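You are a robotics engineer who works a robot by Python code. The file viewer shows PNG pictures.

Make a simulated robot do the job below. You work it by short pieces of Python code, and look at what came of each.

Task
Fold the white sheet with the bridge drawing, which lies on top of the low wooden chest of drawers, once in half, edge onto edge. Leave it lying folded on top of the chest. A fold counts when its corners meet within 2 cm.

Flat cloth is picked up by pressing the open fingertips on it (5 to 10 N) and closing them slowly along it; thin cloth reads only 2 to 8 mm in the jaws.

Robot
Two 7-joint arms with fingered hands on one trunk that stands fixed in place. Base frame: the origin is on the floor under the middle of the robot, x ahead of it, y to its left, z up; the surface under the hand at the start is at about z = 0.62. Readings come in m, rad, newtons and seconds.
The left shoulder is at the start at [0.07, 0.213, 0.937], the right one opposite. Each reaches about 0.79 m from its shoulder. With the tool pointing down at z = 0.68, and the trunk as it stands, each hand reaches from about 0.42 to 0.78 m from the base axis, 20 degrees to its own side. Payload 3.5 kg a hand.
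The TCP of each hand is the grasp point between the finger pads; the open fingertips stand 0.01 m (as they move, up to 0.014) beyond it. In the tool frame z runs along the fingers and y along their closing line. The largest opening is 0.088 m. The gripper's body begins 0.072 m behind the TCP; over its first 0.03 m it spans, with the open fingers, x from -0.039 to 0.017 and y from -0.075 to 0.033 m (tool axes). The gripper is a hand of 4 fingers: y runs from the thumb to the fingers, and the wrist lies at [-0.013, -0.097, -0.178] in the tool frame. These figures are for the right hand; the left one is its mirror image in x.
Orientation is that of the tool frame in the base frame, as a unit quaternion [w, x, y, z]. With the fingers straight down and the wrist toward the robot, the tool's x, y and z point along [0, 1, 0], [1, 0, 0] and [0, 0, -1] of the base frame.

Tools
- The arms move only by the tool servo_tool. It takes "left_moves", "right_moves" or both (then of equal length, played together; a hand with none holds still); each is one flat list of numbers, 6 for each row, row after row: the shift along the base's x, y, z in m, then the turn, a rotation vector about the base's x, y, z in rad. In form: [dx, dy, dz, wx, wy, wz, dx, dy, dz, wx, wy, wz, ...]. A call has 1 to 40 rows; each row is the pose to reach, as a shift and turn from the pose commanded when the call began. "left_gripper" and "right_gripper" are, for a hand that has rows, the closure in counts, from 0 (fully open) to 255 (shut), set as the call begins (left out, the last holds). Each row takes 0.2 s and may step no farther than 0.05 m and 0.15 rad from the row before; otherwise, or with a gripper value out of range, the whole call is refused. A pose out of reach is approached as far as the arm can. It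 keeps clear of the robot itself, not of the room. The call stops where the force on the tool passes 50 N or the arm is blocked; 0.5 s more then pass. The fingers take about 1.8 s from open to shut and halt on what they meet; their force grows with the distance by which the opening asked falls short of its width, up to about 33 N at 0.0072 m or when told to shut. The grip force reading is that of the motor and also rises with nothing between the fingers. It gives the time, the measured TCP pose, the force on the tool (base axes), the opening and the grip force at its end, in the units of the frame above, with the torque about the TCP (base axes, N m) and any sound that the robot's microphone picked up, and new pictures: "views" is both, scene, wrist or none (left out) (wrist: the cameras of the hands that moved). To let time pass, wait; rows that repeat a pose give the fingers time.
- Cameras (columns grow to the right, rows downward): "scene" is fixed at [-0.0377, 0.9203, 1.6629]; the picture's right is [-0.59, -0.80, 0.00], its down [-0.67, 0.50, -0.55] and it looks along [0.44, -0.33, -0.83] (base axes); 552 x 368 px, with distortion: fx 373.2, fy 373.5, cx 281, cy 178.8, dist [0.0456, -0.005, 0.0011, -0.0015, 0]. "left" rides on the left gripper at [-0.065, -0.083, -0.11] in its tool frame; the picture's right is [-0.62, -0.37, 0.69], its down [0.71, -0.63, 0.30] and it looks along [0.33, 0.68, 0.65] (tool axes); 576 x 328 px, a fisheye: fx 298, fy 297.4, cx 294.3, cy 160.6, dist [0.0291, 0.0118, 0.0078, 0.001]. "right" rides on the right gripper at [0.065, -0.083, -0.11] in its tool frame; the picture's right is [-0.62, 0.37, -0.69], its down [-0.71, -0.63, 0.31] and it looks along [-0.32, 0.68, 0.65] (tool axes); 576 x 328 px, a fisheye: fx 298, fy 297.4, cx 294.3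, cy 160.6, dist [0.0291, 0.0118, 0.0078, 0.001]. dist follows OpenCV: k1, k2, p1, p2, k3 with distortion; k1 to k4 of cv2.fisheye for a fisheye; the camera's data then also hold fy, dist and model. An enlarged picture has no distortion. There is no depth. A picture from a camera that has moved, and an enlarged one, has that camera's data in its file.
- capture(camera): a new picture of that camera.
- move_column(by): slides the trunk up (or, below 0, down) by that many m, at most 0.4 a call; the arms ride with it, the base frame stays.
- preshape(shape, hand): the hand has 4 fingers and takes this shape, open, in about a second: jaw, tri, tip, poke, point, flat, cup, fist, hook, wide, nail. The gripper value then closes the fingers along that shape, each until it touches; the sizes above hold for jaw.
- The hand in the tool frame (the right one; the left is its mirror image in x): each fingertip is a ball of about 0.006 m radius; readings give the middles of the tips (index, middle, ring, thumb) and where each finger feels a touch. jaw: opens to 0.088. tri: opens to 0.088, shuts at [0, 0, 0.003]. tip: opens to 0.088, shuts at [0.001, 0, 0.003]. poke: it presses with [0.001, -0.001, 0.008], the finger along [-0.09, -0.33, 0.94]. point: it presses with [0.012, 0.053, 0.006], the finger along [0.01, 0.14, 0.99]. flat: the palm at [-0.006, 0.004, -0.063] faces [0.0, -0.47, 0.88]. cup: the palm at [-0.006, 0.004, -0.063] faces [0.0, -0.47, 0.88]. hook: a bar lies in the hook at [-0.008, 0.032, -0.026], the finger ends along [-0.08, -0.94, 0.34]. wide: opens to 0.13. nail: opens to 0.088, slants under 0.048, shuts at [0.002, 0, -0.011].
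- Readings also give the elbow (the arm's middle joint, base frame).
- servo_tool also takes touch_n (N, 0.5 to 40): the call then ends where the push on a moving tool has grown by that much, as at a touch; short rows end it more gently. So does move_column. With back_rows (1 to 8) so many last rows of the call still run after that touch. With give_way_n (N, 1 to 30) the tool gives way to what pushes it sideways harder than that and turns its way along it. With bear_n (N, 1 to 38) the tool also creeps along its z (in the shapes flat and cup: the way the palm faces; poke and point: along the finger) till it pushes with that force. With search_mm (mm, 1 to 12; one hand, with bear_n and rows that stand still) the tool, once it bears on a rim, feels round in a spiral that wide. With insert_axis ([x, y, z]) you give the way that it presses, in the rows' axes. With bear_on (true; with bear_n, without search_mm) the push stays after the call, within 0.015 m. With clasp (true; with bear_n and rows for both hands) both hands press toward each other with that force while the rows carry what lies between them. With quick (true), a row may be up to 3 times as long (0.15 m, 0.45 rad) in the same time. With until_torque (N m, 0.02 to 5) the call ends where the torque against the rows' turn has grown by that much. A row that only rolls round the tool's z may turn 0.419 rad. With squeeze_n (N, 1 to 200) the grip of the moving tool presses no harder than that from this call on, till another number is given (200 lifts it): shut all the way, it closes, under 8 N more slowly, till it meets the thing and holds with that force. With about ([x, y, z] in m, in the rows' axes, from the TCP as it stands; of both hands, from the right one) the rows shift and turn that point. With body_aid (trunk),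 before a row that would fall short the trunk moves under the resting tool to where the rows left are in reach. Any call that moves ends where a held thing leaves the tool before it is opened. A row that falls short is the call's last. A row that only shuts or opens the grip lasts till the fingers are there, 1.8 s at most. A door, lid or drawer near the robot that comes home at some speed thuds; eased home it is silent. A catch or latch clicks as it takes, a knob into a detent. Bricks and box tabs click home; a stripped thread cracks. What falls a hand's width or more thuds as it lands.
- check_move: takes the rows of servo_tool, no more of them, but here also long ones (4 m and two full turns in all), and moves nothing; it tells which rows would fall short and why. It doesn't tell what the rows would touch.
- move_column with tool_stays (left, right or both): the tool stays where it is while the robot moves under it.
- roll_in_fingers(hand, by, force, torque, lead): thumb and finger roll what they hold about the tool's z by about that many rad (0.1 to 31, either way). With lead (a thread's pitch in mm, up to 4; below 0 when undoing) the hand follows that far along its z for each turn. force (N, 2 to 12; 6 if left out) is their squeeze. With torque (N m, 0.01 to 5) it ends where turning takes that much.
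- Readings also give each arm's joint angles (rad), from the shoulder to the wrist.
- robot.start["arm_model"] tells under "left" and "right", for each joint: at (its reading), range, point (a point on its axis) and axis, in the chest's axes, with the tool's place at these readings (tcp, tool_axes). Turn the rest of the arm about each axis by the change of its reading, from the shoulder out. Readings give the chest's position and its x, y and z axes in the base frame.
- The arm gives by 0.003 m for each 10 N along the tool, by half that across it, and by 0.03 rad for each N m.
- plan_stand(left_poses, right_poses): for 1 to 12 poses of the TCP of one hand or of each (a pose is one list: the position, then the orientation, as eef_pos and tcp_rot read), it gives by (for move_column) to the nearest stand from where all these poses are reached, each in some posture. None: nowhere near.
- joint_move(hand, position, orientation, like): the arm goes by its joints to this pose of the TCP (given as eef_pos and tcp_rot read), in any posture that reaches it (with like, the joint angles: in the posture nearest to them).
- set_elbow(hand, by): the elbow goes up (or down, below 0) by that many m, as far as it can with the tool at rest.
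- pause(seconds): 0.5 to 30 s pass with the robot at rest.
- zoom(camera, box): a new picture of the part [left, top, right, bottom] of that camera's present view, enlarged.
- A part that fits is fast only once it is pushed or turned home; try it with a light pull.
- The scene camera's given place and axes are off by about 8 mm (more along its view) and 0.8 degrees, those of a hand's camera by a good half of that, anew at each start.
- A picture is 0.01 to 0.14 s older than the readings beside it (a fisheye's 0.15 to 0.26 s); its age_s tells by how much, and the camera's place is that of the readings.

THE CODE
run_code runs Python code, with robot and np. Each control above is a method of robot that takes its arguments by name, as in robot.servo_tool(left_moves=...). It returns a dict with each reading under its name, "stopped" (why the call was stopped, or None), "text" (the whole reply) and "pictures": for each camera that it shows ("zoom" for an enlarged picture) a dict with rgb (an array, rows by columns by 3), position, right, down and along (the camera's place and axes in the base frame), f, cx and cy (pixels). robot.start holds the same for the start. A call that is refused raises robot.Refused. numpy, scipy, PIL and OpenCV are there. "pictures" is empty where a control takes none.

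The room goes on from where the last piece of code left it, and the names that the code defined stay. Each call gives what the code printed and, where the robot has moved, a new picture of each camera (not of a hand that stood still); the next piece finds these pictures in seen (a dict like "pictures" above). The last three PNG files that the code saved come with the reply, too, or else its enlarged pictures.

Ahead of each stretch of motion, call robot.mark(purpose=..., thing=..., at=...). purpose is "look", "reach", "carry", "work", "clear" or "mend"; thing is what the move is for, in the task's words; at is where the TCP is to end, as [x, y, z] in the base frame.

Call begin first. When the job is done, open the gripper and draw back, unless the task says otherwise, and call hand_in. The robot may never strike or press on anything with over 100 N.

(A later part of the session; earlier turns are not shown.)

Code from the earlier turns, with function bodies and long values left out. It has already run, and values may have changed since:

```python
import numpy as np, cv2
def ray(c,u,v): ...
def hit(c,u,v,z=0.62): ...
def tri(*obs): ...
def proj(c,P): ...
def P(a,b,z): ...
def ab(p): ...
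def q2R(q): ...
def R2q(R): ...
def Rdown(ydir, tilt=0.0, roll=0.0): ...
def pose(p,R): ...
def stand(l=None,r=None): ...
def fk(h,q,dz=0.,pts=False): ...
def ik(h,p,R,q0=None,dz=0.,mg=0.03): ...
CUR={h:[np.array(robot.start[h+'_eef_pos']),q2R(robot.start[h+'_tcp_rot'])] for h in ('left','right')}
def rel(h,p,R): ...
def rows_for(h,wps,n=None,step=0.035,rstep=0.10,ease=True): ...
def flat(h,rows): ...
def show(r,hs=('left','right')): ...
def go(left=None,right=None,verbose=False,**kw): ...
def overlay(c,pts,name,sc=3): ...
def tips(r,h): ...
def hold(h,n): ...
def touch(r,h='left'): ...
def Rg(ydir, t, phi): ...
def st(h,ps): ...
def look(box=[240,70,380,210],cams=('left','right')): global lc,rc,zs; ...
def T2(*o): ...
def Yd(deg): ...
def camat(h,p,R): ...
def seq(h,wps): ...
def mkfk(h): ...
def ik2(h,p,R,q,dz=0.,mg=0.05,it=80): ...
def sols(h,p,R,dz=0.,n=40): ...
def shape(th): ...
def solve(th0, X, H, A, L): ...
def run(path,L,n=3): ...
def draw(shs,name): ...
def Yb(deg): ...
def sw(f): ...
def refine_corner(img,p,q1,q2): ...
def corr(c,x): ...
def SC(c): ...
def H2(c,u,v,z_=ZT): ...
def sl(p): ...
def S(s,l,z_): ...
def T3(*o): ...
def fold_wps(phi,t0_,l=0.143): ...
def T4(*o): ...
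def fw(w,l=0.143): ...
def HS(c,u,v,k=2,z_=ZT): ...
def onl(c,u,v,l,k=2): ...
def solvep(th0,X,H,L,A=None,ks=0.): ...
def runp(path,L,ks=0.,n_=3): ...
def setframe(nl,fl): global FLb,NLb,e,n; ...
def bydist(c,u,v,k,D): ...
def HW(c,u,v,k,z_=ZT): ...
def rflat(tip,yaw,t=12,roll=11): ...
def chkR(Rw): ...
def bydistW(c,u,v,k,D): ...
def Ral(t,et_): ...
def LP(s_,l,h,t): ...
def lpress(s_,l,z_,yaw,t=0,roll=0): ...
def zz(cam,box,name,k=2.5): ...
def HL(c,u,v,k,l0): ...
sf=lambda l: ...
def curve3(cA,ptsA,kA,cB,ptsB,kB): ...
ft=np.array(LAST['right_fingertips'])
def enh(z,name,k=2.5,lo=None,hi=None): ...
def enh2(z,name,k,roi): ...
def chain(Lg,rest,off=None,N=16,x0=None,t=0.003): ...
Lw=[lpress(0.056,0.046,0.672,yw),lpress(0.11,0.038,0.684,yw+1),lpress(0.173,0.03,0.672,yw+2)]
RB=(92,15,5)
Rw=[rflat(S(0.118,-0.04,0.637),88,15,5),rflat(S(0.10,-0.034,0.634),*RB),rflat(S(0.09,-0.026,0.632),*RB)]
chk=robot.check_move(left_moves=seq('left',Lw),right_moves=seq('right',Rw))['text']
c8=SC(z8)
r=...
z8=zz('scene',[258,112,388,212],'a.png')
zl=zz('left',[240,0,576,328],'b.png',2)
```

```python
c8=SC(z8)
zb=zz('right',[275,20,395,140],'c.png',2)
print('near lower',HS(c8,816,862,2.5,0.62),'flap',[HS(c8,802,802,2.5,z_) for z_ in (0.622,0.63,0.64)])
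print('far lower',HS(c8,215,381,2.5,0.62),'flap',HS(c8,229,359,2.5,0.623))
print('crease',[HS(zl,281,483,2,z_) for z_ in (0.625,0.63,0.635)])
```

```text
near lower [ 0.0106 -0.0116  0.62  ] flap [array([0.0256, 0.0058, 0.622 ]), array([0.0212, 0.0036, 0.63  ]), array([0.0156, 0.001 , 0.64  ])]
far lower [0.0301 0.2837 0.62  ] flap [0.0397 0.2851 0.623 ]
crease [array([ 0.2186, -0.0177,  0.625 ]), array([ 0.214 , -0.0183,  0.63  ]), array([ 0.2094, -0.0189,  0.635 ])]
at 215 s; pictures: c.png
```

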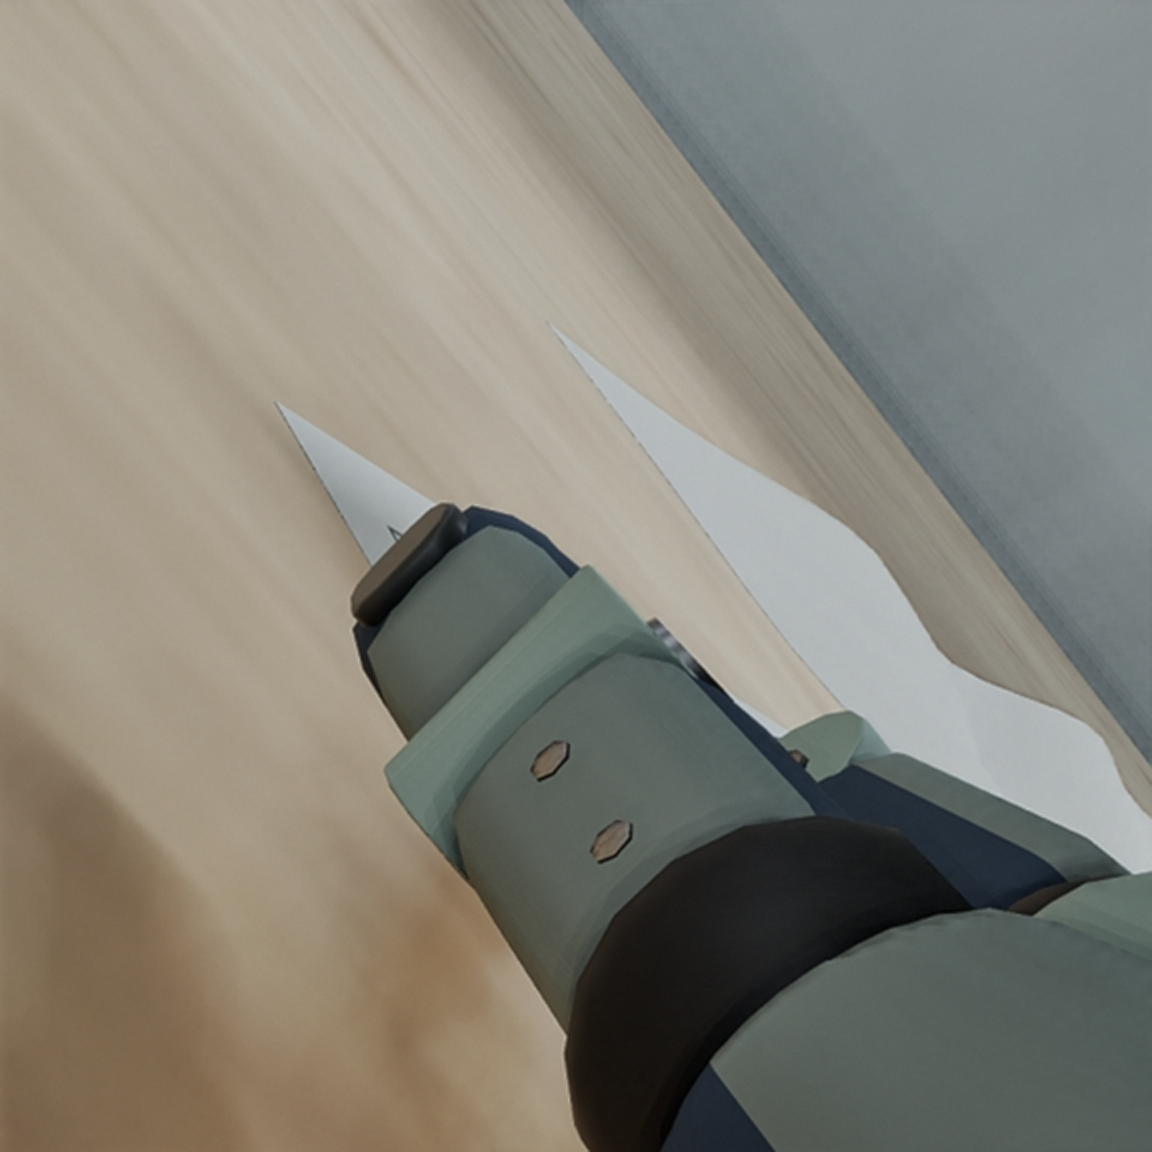

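```python
r=go(left=rows_for('left',[lpress(0.1905,0.028,0.624,-37)],n=3,ease=False),touch_n=3)
r=go(left=hold('left',3),bear_n=9)
print([sl(t) for t in tips(r,'left')])
zl=zz('left',[240,0,576,328],'b.png',2)
r=go(left=rows_for('left',[lpress(0.191,0.028,0.65,-37),lpress(0.188,0.028,0.674,-37)],n=9))
z8=zz('scene',[258,112,388,212],'a.png')
zb=zz('right',[275,20,395,140],'c.png',2)
```

```text
t 216.3 stopped: stopped in row 3 (left hand): the force on the tool changed by as much as was asked; the commanded pose now lies on the row's line, as far along as the tool got
left ab [ 0.1267 -0.0041  0.6298] F [-0.1, 0.1, 0.4] w 0.0361 g 0.0 q [2.161, 0.319, -0.401, 1.873, -0.843, -0.368, -1.642]
t 217.6 stopped: None
left ab [ 0.1269 -0.0045  0.6293] F [-0.4, 0.3, 9.0] w 0.0371 g 0.0 q [2.157, 0.319, -0.4, 1.871, -0.843, -0.365, -1.644]
[array([0.2137, 0.023 , 0.6261]), array([0.2131, 0.0364, 0.6262]), array([0.2152, 0.0506, 0.629 ]), array([0.1641, 0.0304, 0.6268])]
t 220.1 stopped: None
left ab [ 0.1248 -0.0053  0.6715] F [0.0, 0.4, -0.4] w 0.0363 g 0.2 q [2.292, 0.297, -0.449, 1.932, -0.853, -0.433, -1.613]
at 220 s; pictures: scene, left, b.png, a.png, c.png
```

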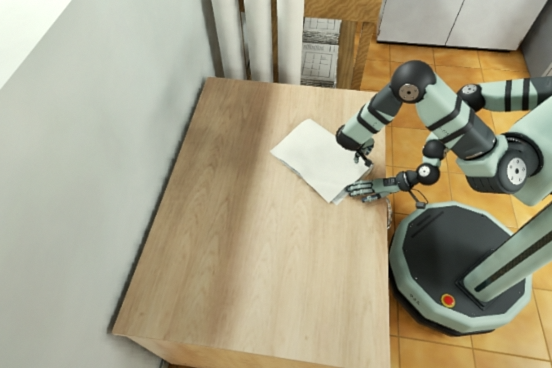

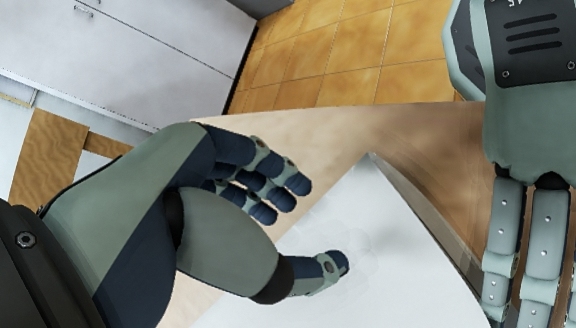

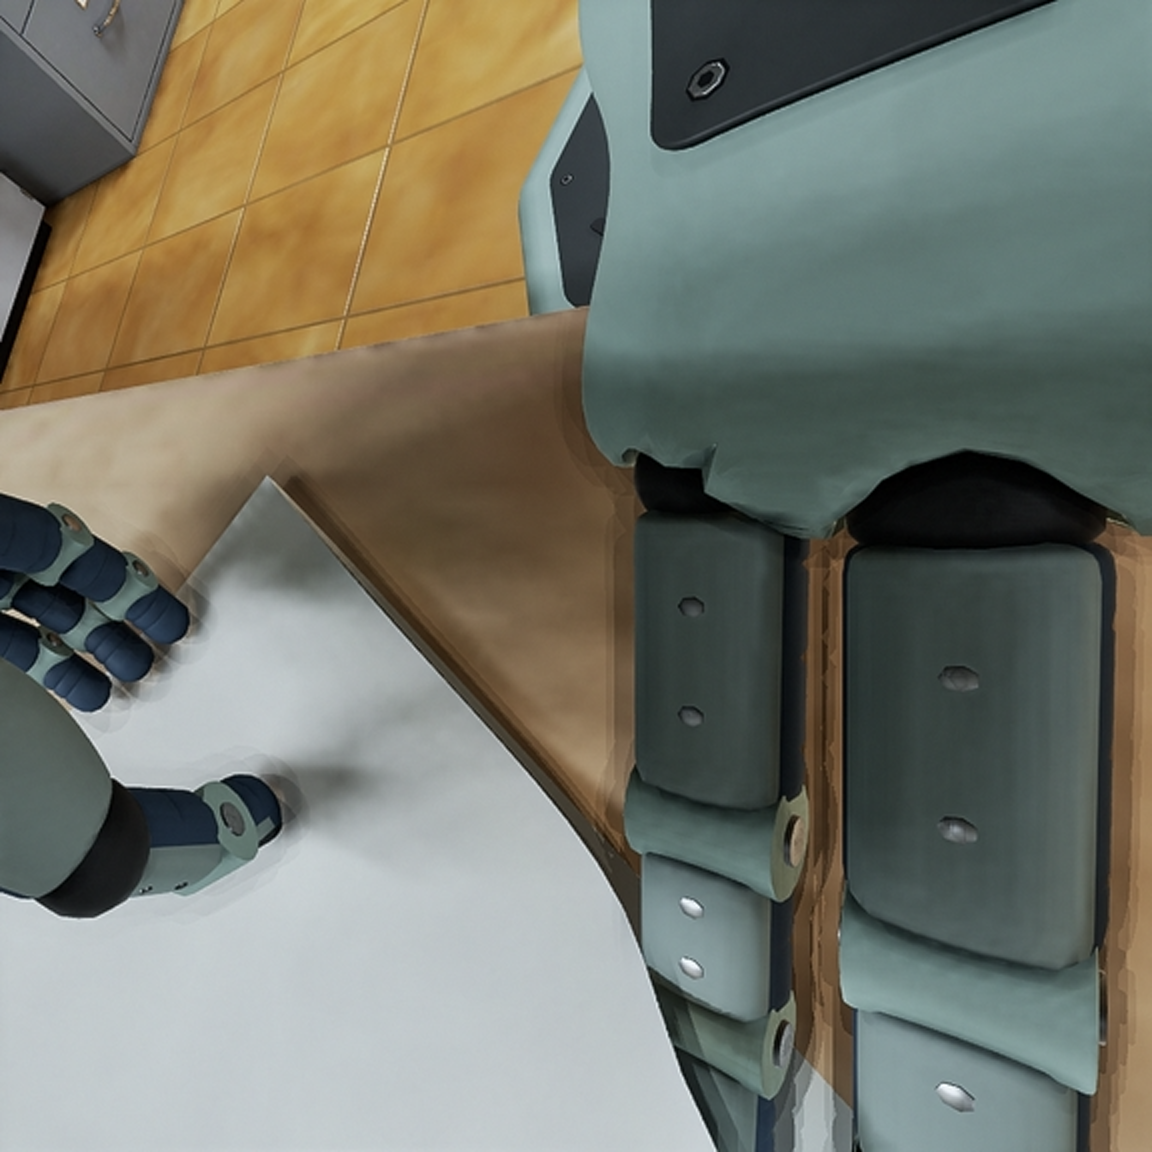

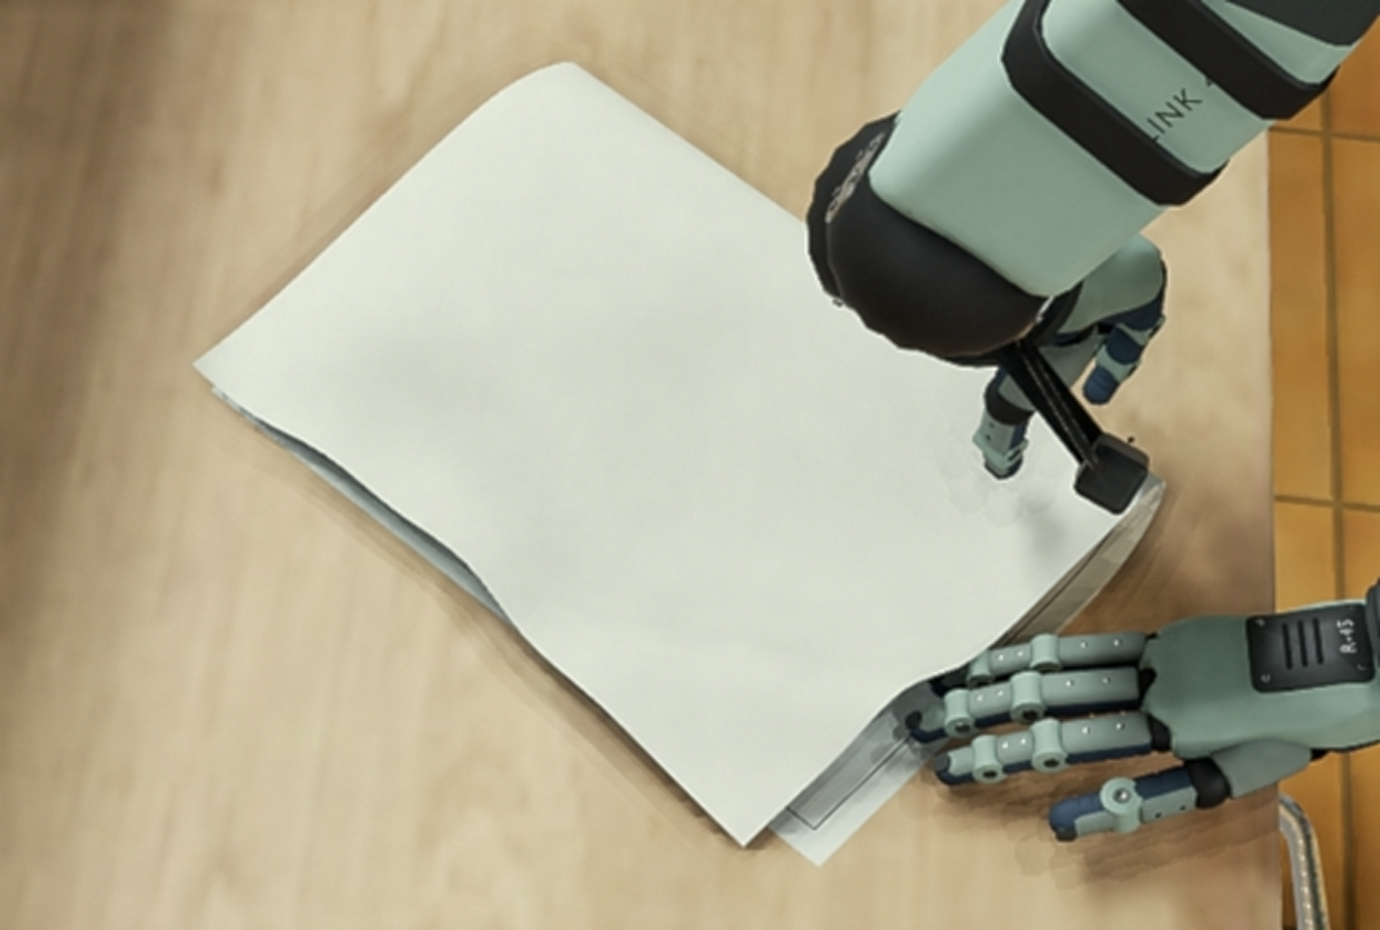

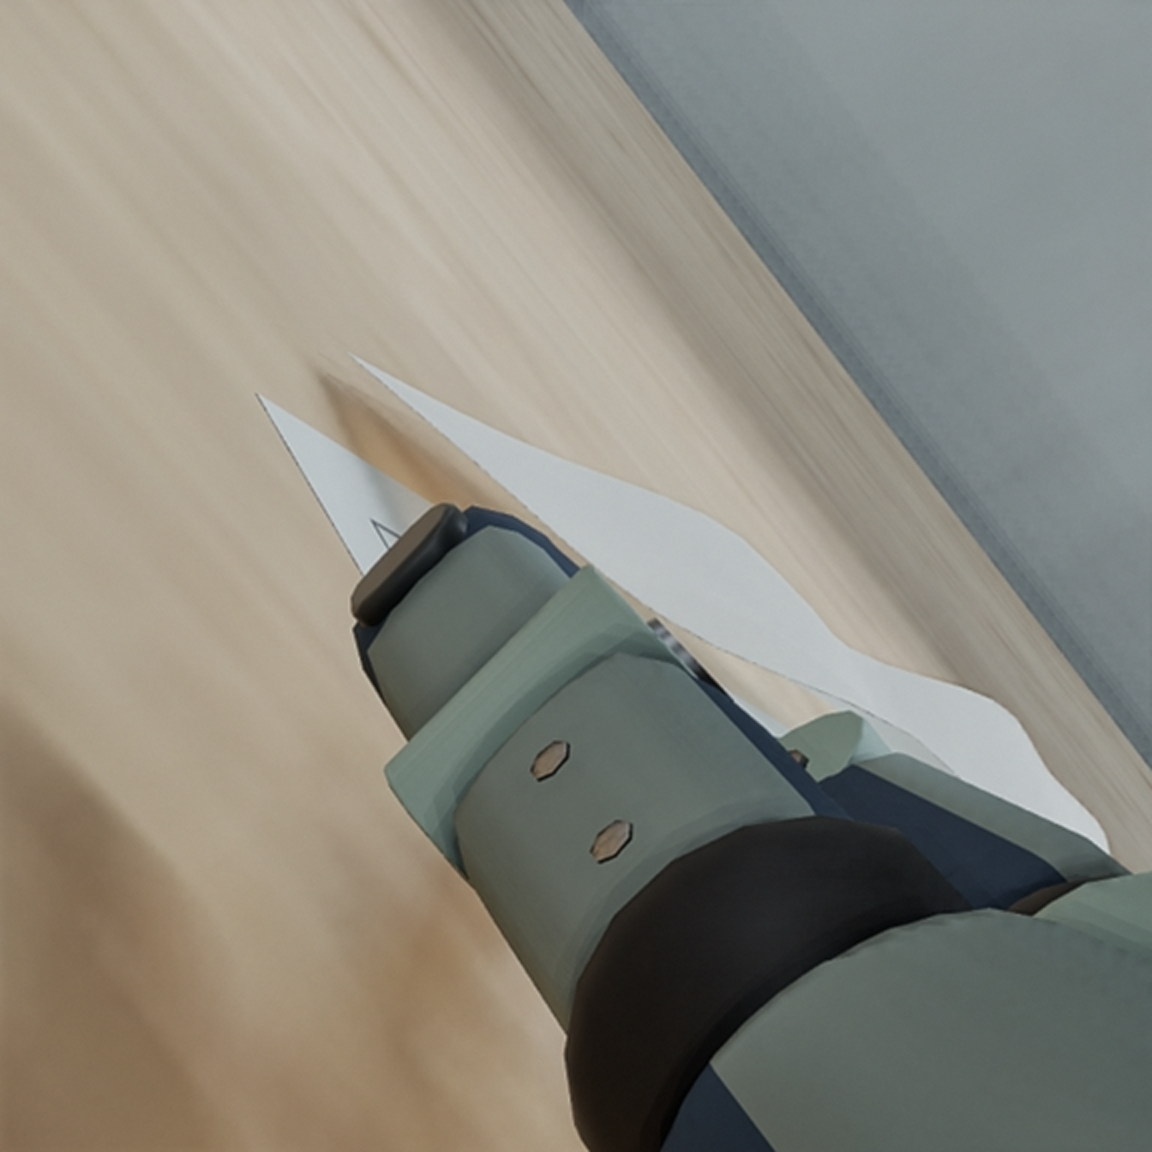

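```python
zl=zz('left',[240,0,576,328],'b.png',2)
r=go(left=rows_for('left',[lpress(0.151,0.03,0.672,-37)],n=4),left_gripper=60)
print([sl(t) for t in tips(r,'left')])
robot.mark(purpose='mend',thing='roll the near end of the fold square and pin it',at=[float(x) for x in S(0.171,0.028,0.63)])
r=go(left=rows_for('left',[lpress(0.151,0.03,0.659,-37),lpress(0.162,0.03,0.650,-37),lpress(0.170,0.029,0.641,-37)],n=6))
r=go(left=rows_for('left',[lpress(0.171,0.028,0.624,-37)],n=3,ease=False),touch_n=3)
print([sl(t) for t in tips(r,'left')])
z8=zz('scene',[258,112,388,212],'a.png')
zl=zz('left',[240,0,576,328],'c.png',2)
```

```text
t 221.5 stopped: None
left ab [0.0955 0.0159 0.6695] F [0.1, 0.1, -0.3] w 0.0663 g 0.2 q [2.285, 0.363, -0.515, 1.883, -0.878, -0.501, -1.658]
[array([0.1914, 0.0219, 0.6664]), array([0.1911, 0.035 , 0.6669]), array([0.1925, 0.0496, 0.6703]), array([0.1112, 0.0308, 0.6678])]
t 223.1 stopped: None
left ab [0.1105 0.0045 0.6383] F [0.1, 0.2, 0.6] w 0.0663 g 0.1 q [2.19, 0.353, -0.447, 1.873, -0.855, -0.414, -1.669]
t 224.5 stopped: stopped in row 3 (left hand): the force on the tool changed by as much as was asked; the commanded pose now lies on the row's line, as far along as the tool got
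left ab [0.1117 0.0038 0.6309] F [1.1, 0.1, 1.2] w 0.0664 g 0.0 q [2.162, 0.358, -0.435, 1.859, -0.853, -0.401, -1.674]
[array([0.2116, 0.0208, 0.6278]), array([0.2114, 0.0339, 0.6283]), array([0.2127, 0.0485, 0.6317]), array([0.1315, 0.0297, 0.6292])]
at 225 s; pictures: scene, left, b.png, a.png, c.png
```

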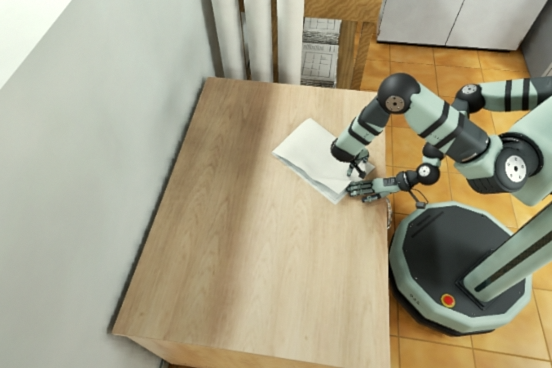

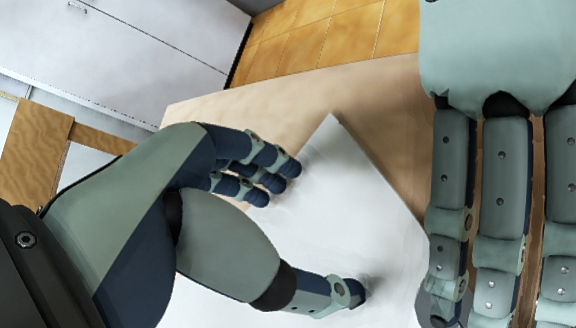

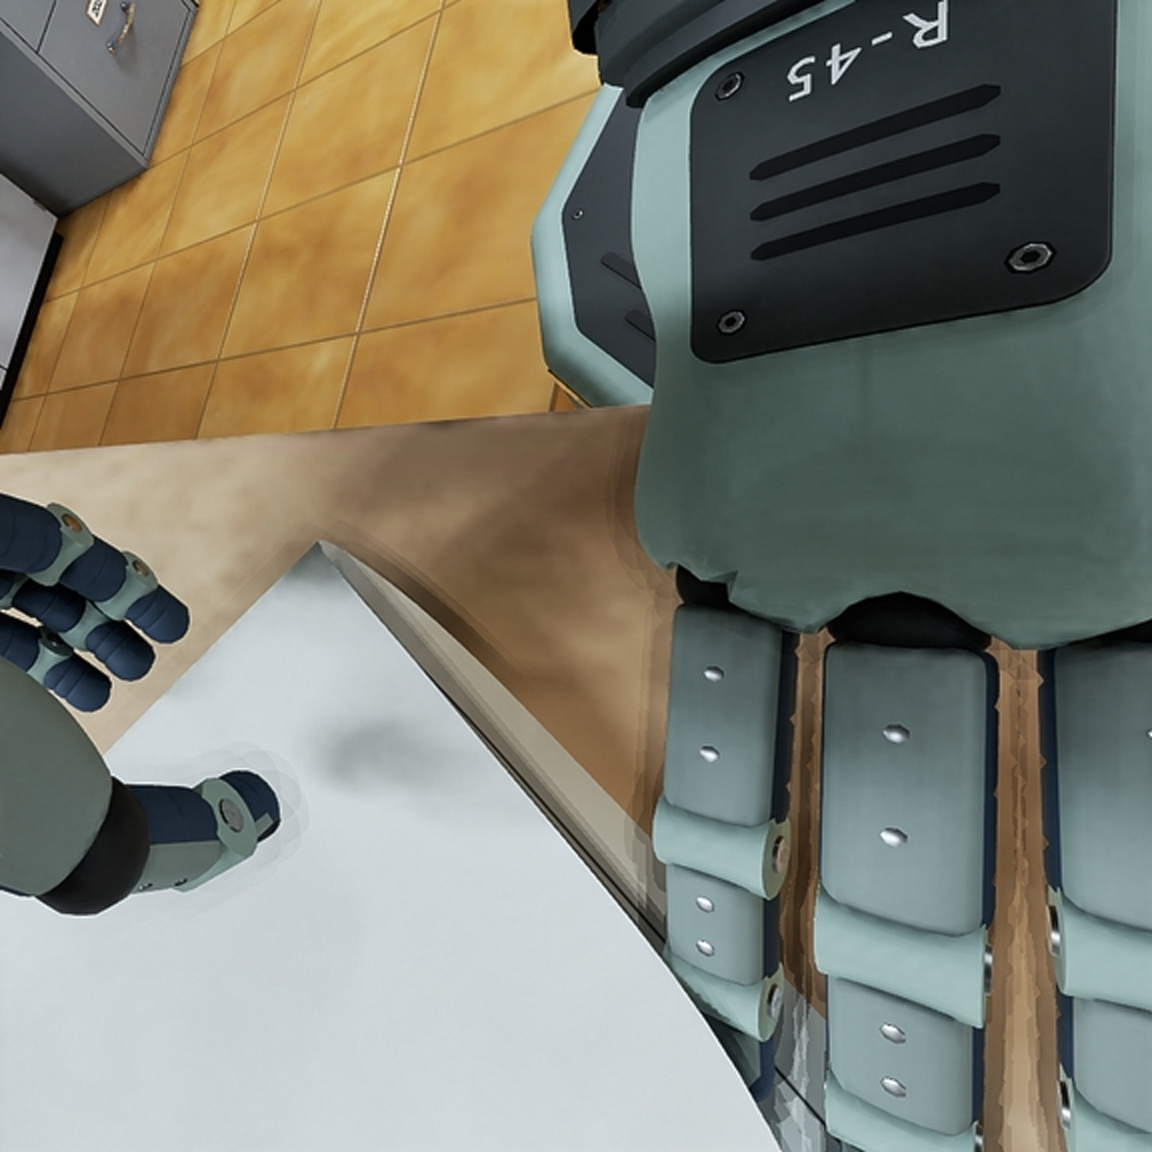

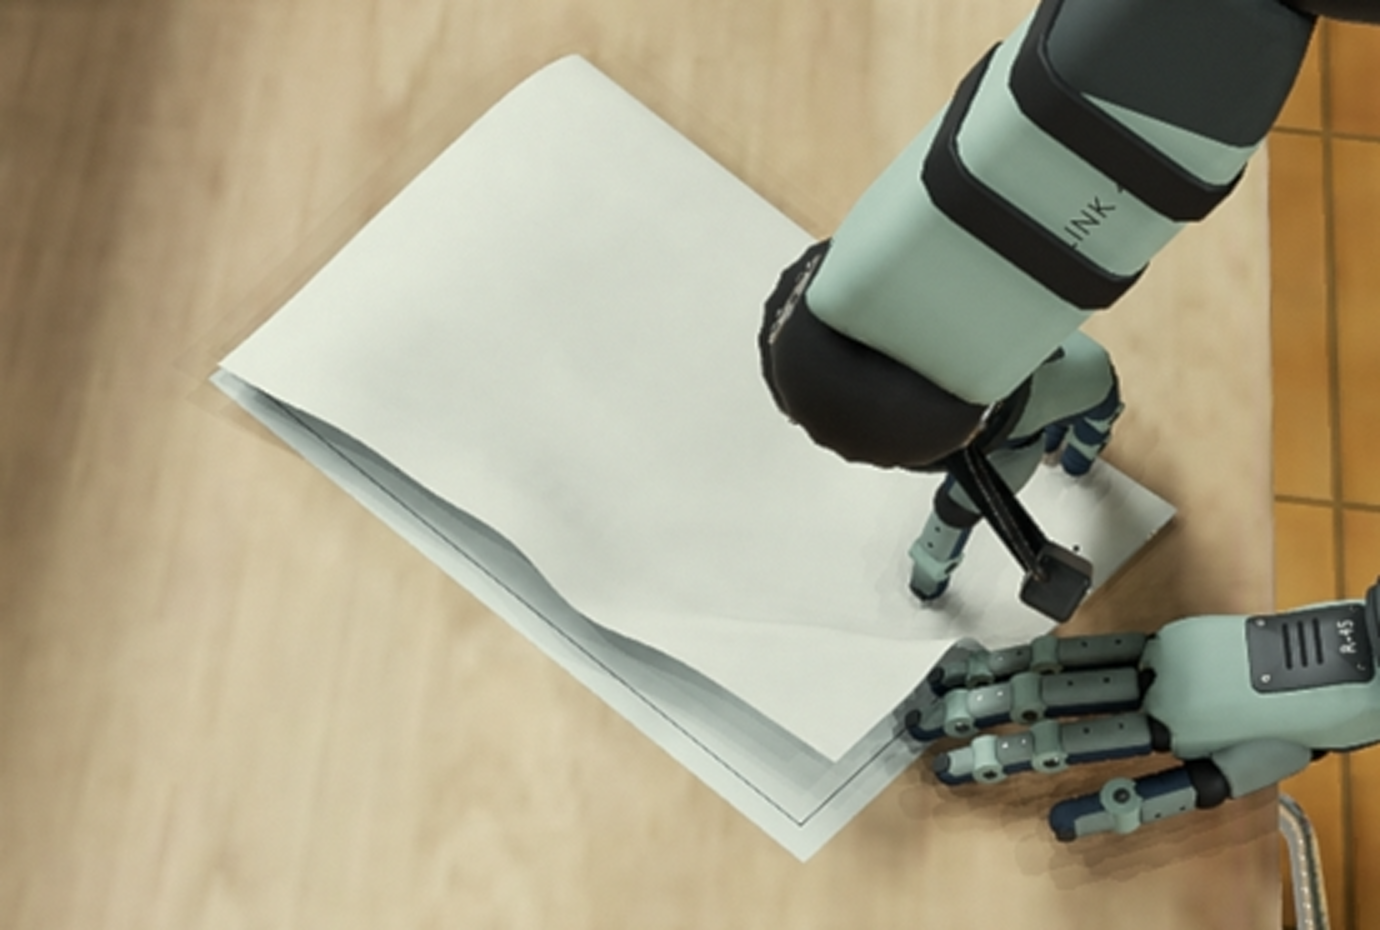

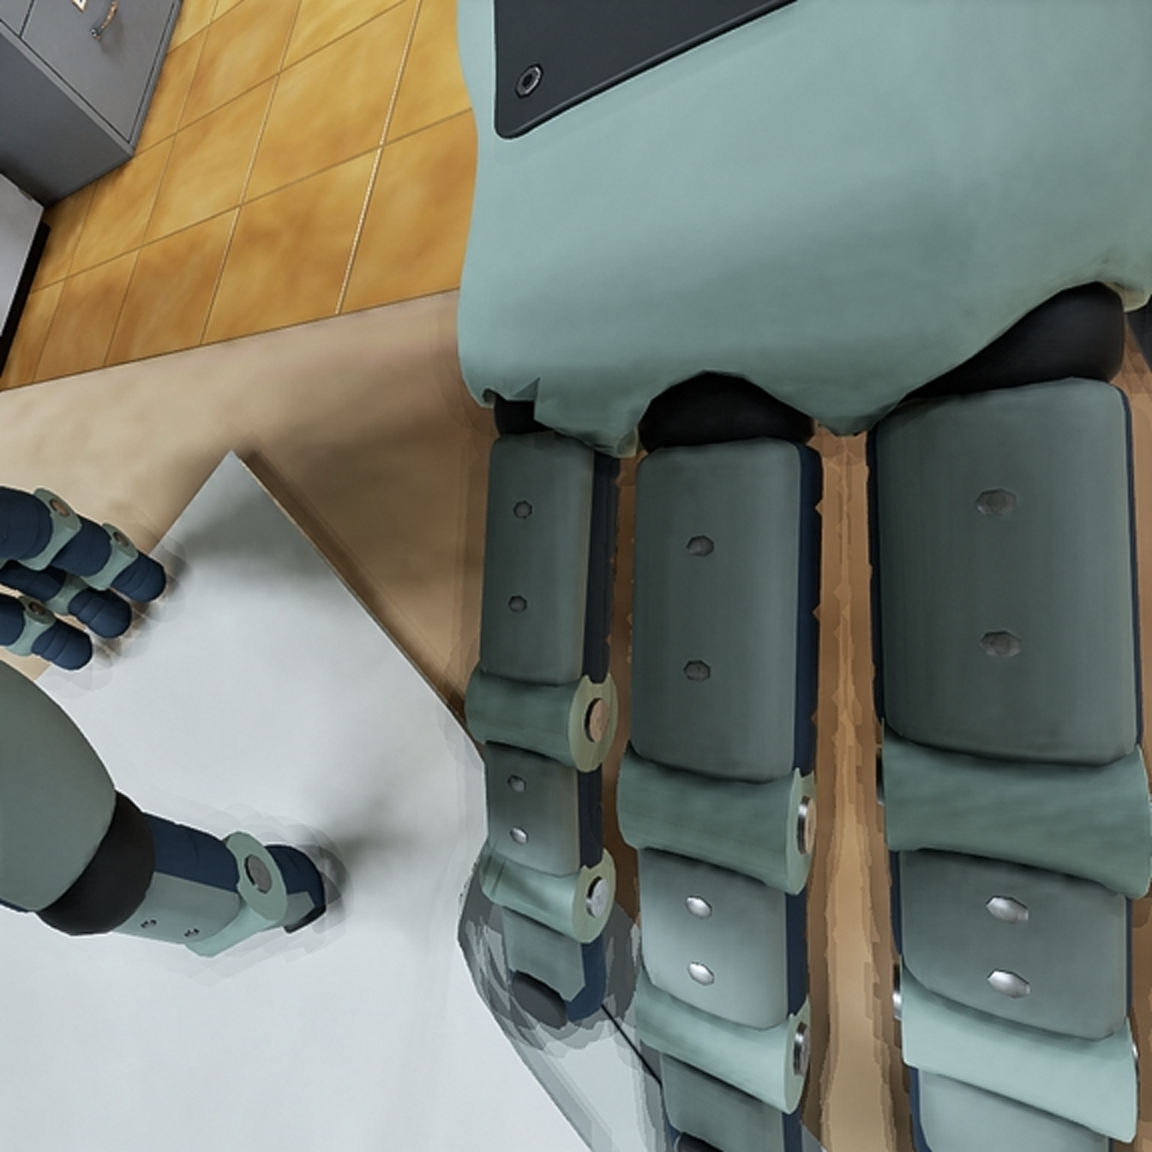

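```python
robot.mark(purpose='clear',thing='lower half of the sheet',at=[float(x) for x in rflat(S(0.105,-0.045,0.638),*RB)[0]])
r=go(right=rows_for('right',[rflat(S(0.078,-0.008,0.629),*RB),rflat(S(0.088,-0.03,0.632),*RB),rflat(S(0.10,-0.046,0.637),*RB)],n=5))
robot.mark(purpose='mend',thing='arch the flap behind the near end of the fold',at=[float(x) for x in CUR['left'][0]])
r=go(left=hold('left',2),bear_n=5)
r=go(left=hold('left',5),bear_n=5,left_gripper=152)
print([sl(t) for t in tips(r,'left')])
z8=zz('scene',[258,112,388,212],'a.png')
zl=zz('left',[240,0,576,328],'b.png',2)
zb=zz('right',[275,20,455,200],'c.png',2)
```

```text
t 226.4 stopped: None
right ab [-0.0005 -0.0996  0.6054] F [0.4, -0.2, -0.5] w 0.0804 g 0.0 q [1.063, -0.295, 1.323, 1.719, 0.518, 1.206, -1.159]
t 227.1 stopped: None
left ab [0.1117 0.0033 0.6304] F [-0.4, 0.2, 4.7] w 0.0666 g 0.0 q [2.159, 0.363, -0.433, 1.855, -0.857, -0.401, -1.676]
t 228.8 stopped: None
left ab [0.1122 0.0035 0.6313] F [1.2, 0.0, 7.1] w 0.0358 g 7.4 q [2.161, 0.36, -0.433, 1.855, -0.855, -0.403, -1.674]
[array([0.1937, 0.0215, 0.6282]), array([0.1973, 0.0357, 0.6283]), array([0.1941, 0.0493, 0.6313]), array([0.1487, 0.0291, 0.6289])]
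at 230 s; pictures: scene, right, left, a.png, b.png, c.png
```

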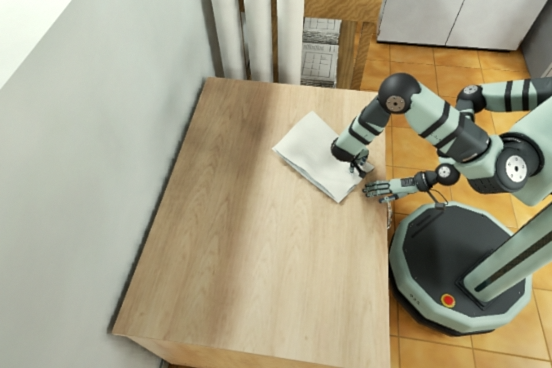

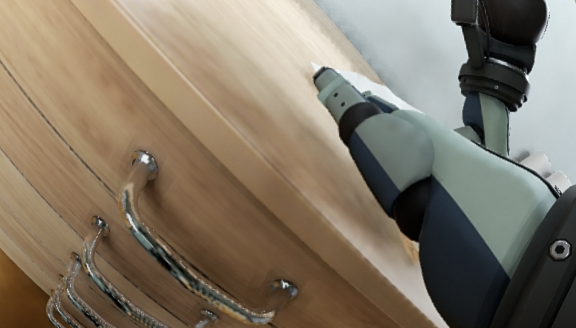

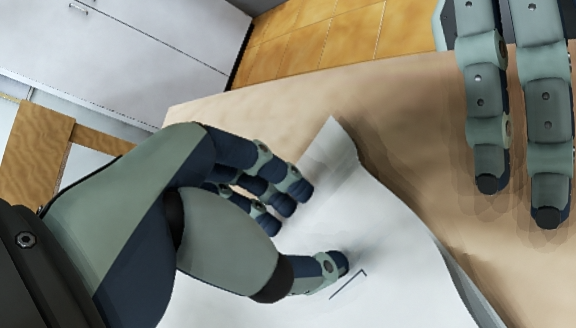

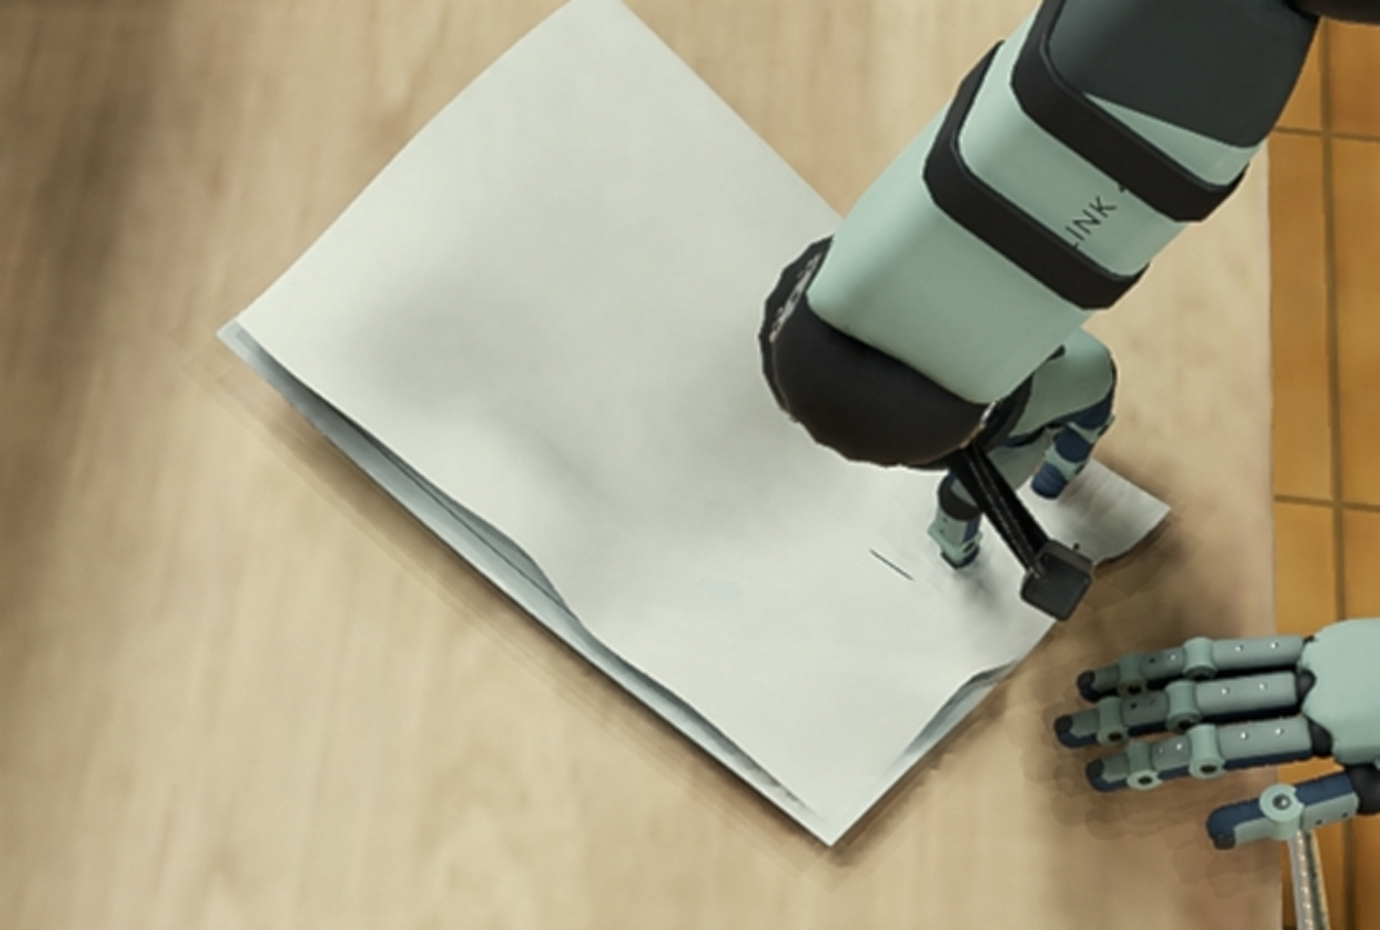

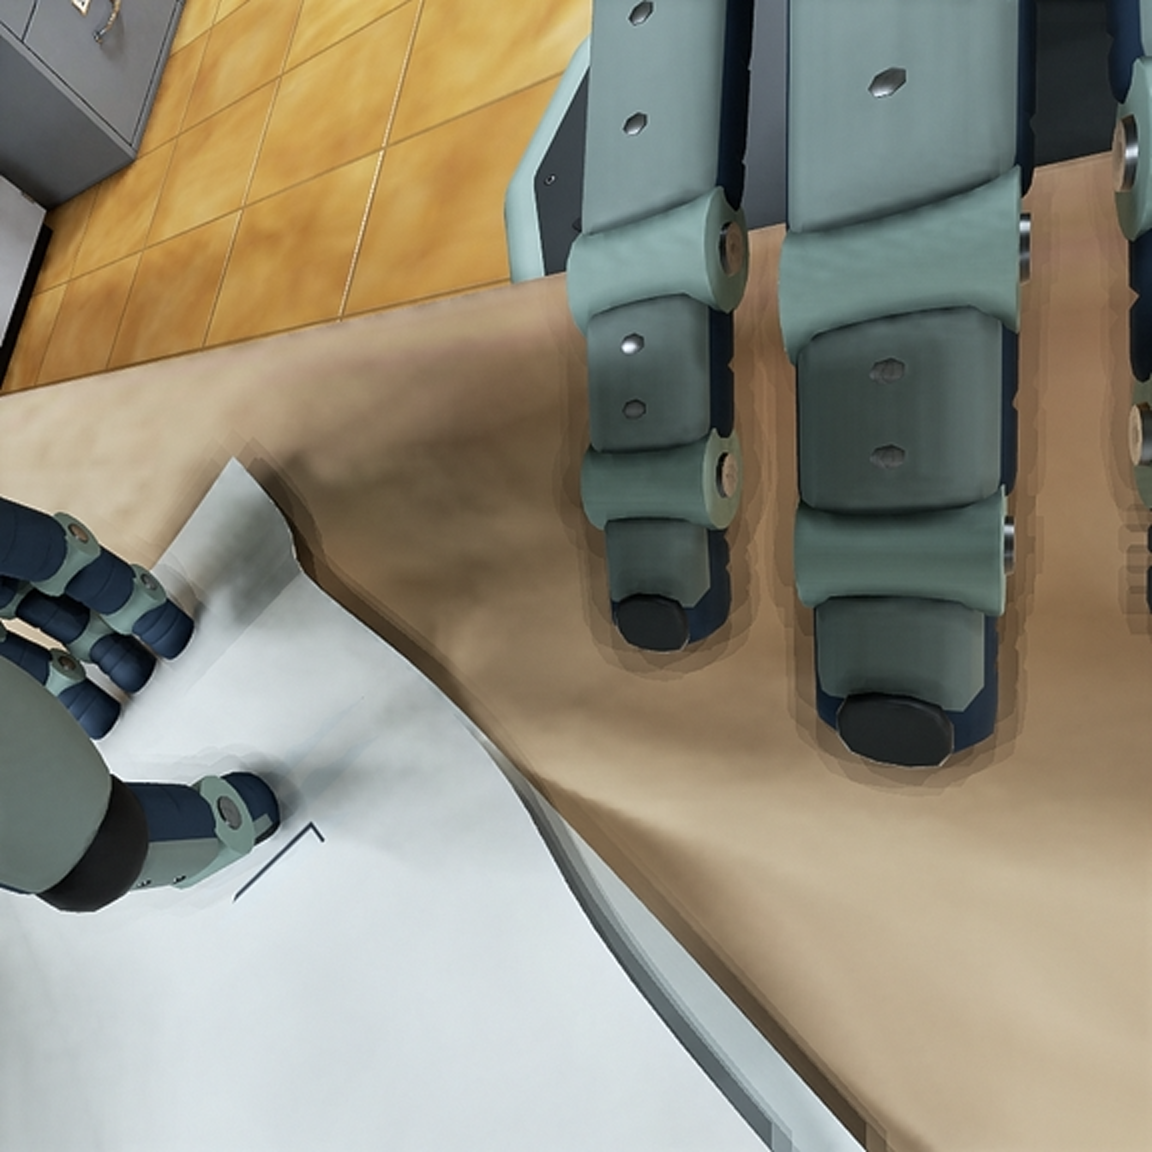

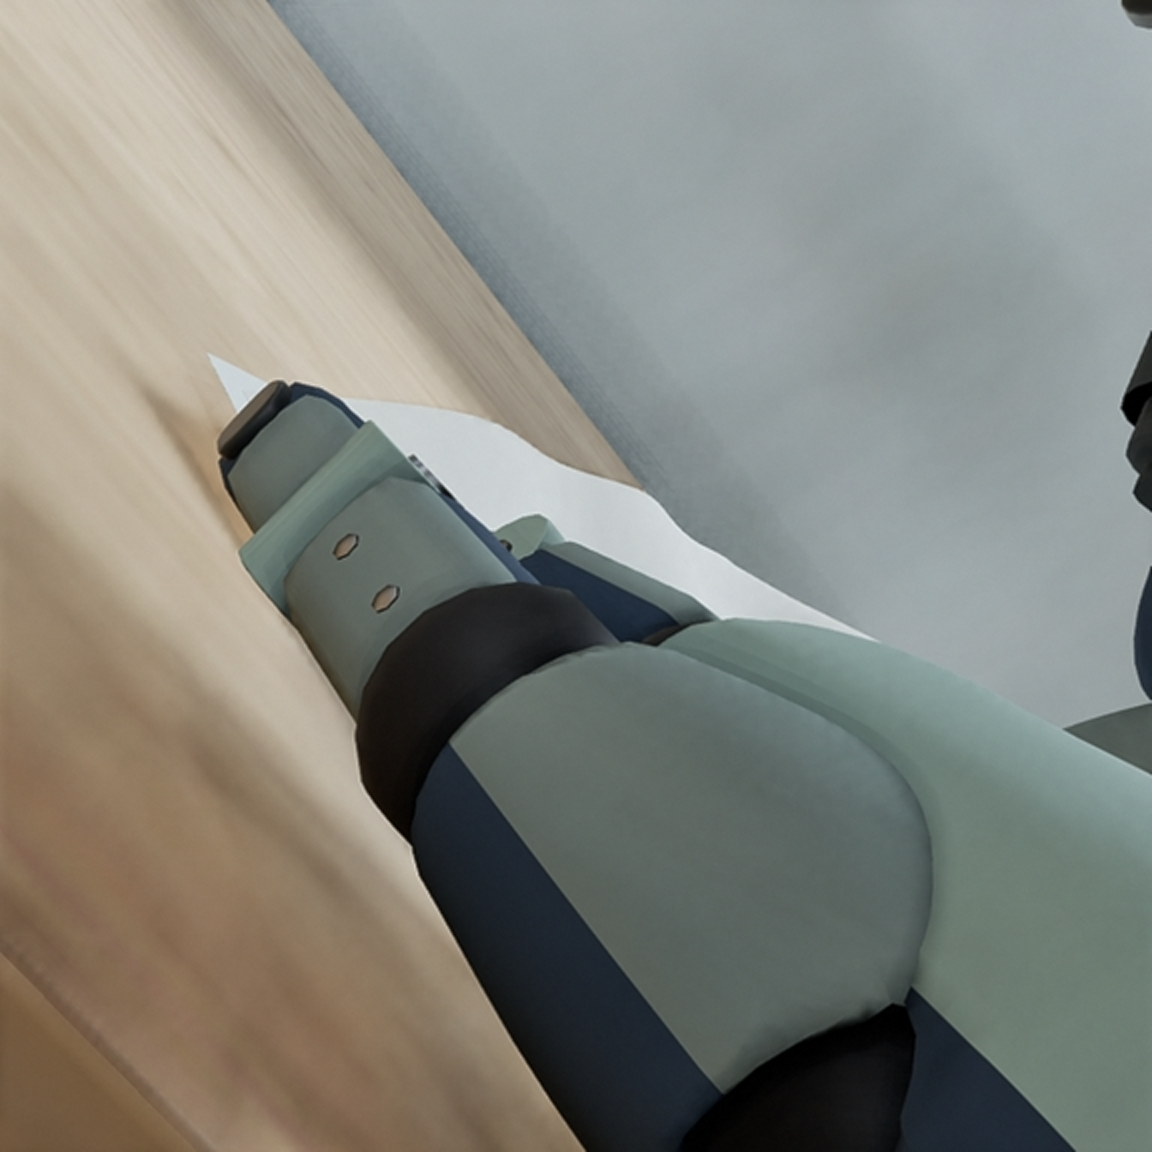

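```python
c8=SC(z8)
for p in [(235,458),(262,488),(287,520),(297,550),(302,572),(340,605),(400,655),(460,715),(510,780)]:
    print(p,HL(zl,*p,2,-0.012),HL(zl,*p,2,-0.008),HS(zl,*p,2,0.623))
for p in [(1171,510),(1150,533),(1125,553),(1095,565)]: print(p,HS(c8,*p,2.5,0.623),HL(c8,*p,2.5,-0.018))
za=zz('left',[280,90,420,230],'a.png',2)
```

```text
(235, 458) [ 0.25   -0.012   0.5881] [ 0.2801 -0.008   0.5605] [ 0.2121 -0.017   0.623 ]
(262, 488) [ 0.2264 -0.012   0.5937] [ 0.2522 -0.008   0.5671] [ 0.1981 -0.0164  0.623 ]
(287, 520) [ 0.2028 -0.012   0.6031] [ 0.2243 -0.008   0.5782] [ 0.1857 -0.0152  0.623 ]
(297, 550) [ 0.1783 -0.012   0.6226] [ 0.1953 -0.008   0.6012] [ 0.1779 -0.0121  0.623 ]
(302, 572) [ 0.1641 -0.012   0.6348] [ 0.1786 -0.008   0.6156] [ 0.173  -0.0095  0.623 ]
(340, 605) [ 0.1559 -0.012   0.6302] [ 0.1688 -0.008   0.6101] [ 0.1605 -0.0106  0.623 ]
(400, 655) [ 0.1446 -0.012   0.6218] [ 0.1555 -0.008   0.6003] [ 0.144  -0.0122  0.623 ]
(460, 715) [ 0.1298 -0.012   0.6207] [ 0.1381 -0.008   0.599 ] [ 0.129  -0.0124  0.623 ]
(510, 780) [ 0.1153 -0.012   0.6284] [ 0.1209 -0.008   0.6081] [ 0.1167 -0.0109  0.623 ]
(1171, 510) [ 0.2141 -0.022   0.623 ] [ 0.2265 -0.018   0.6063]
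(1150, 533) [ 0.2003 -0.022   0.623 ] [ 0.2123 -0.018   0.6065]
(1125, 553) [ 0.1869 -0.0201  0.623 ] [ 0.193  -0.018   0.6145]
(1095, 565) [ 0.1753 -0.0148  0.623 ] [ 0.1663 -0.018   0.6358]
at 230 s; pictures: a.png
```

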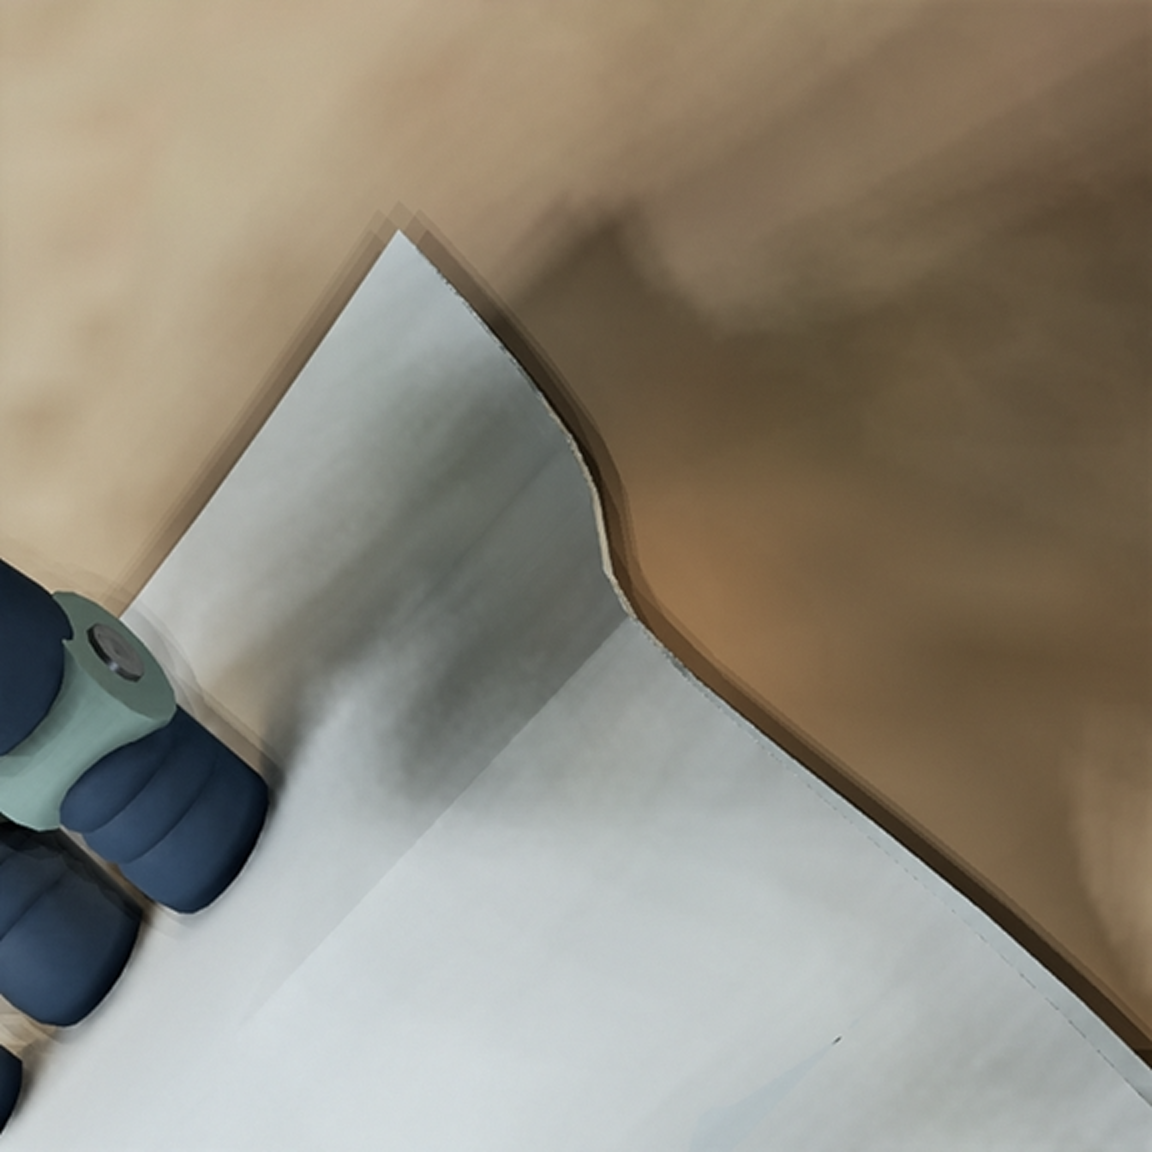

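```python
def lift(wps,n):
    r=go(left=rows_for('left',wps,n=n))
    if r['stopped'] and 'left the tool' in r['stopped']:
        r=go(left=rows_for('left',wps[-1:],n=5))
    return r
r=lift([lpress(0.171,0.028,0.655,-37),lpress(0.171,0.03,0.69,-37)],10)
z8=zz('scene',[258,106,388,212],'a.png')
zl=zz('left',[240,0,576,328],'b.png',2)
zb=zz('right',[275,20,395,140],'c.png',2)
```

```text
t 231.3 stopped: stopped in row 4 (left hand): the held thing left the tool; the commanded pose is now the measured one
left ab [0.111  0.0065 0.6419] F [0.2, -0.4, -0.1] w 0.0341 g 0.1 q [2.196, 0.354, -0.449, 1.869, -0.859, -0.422, -1.665]
t 233.0 stopped: None
left ab [0.1122 0.005  0.689 ] F [-0.5, 0.7, 0.0] w 0.0345 g 0.1 q [2.347, 0.318, -0.499, 1.93, -0.869, -0.499, -1.616]
at 233 s; pictures: scene, left, a.png, b.png, c.png
```

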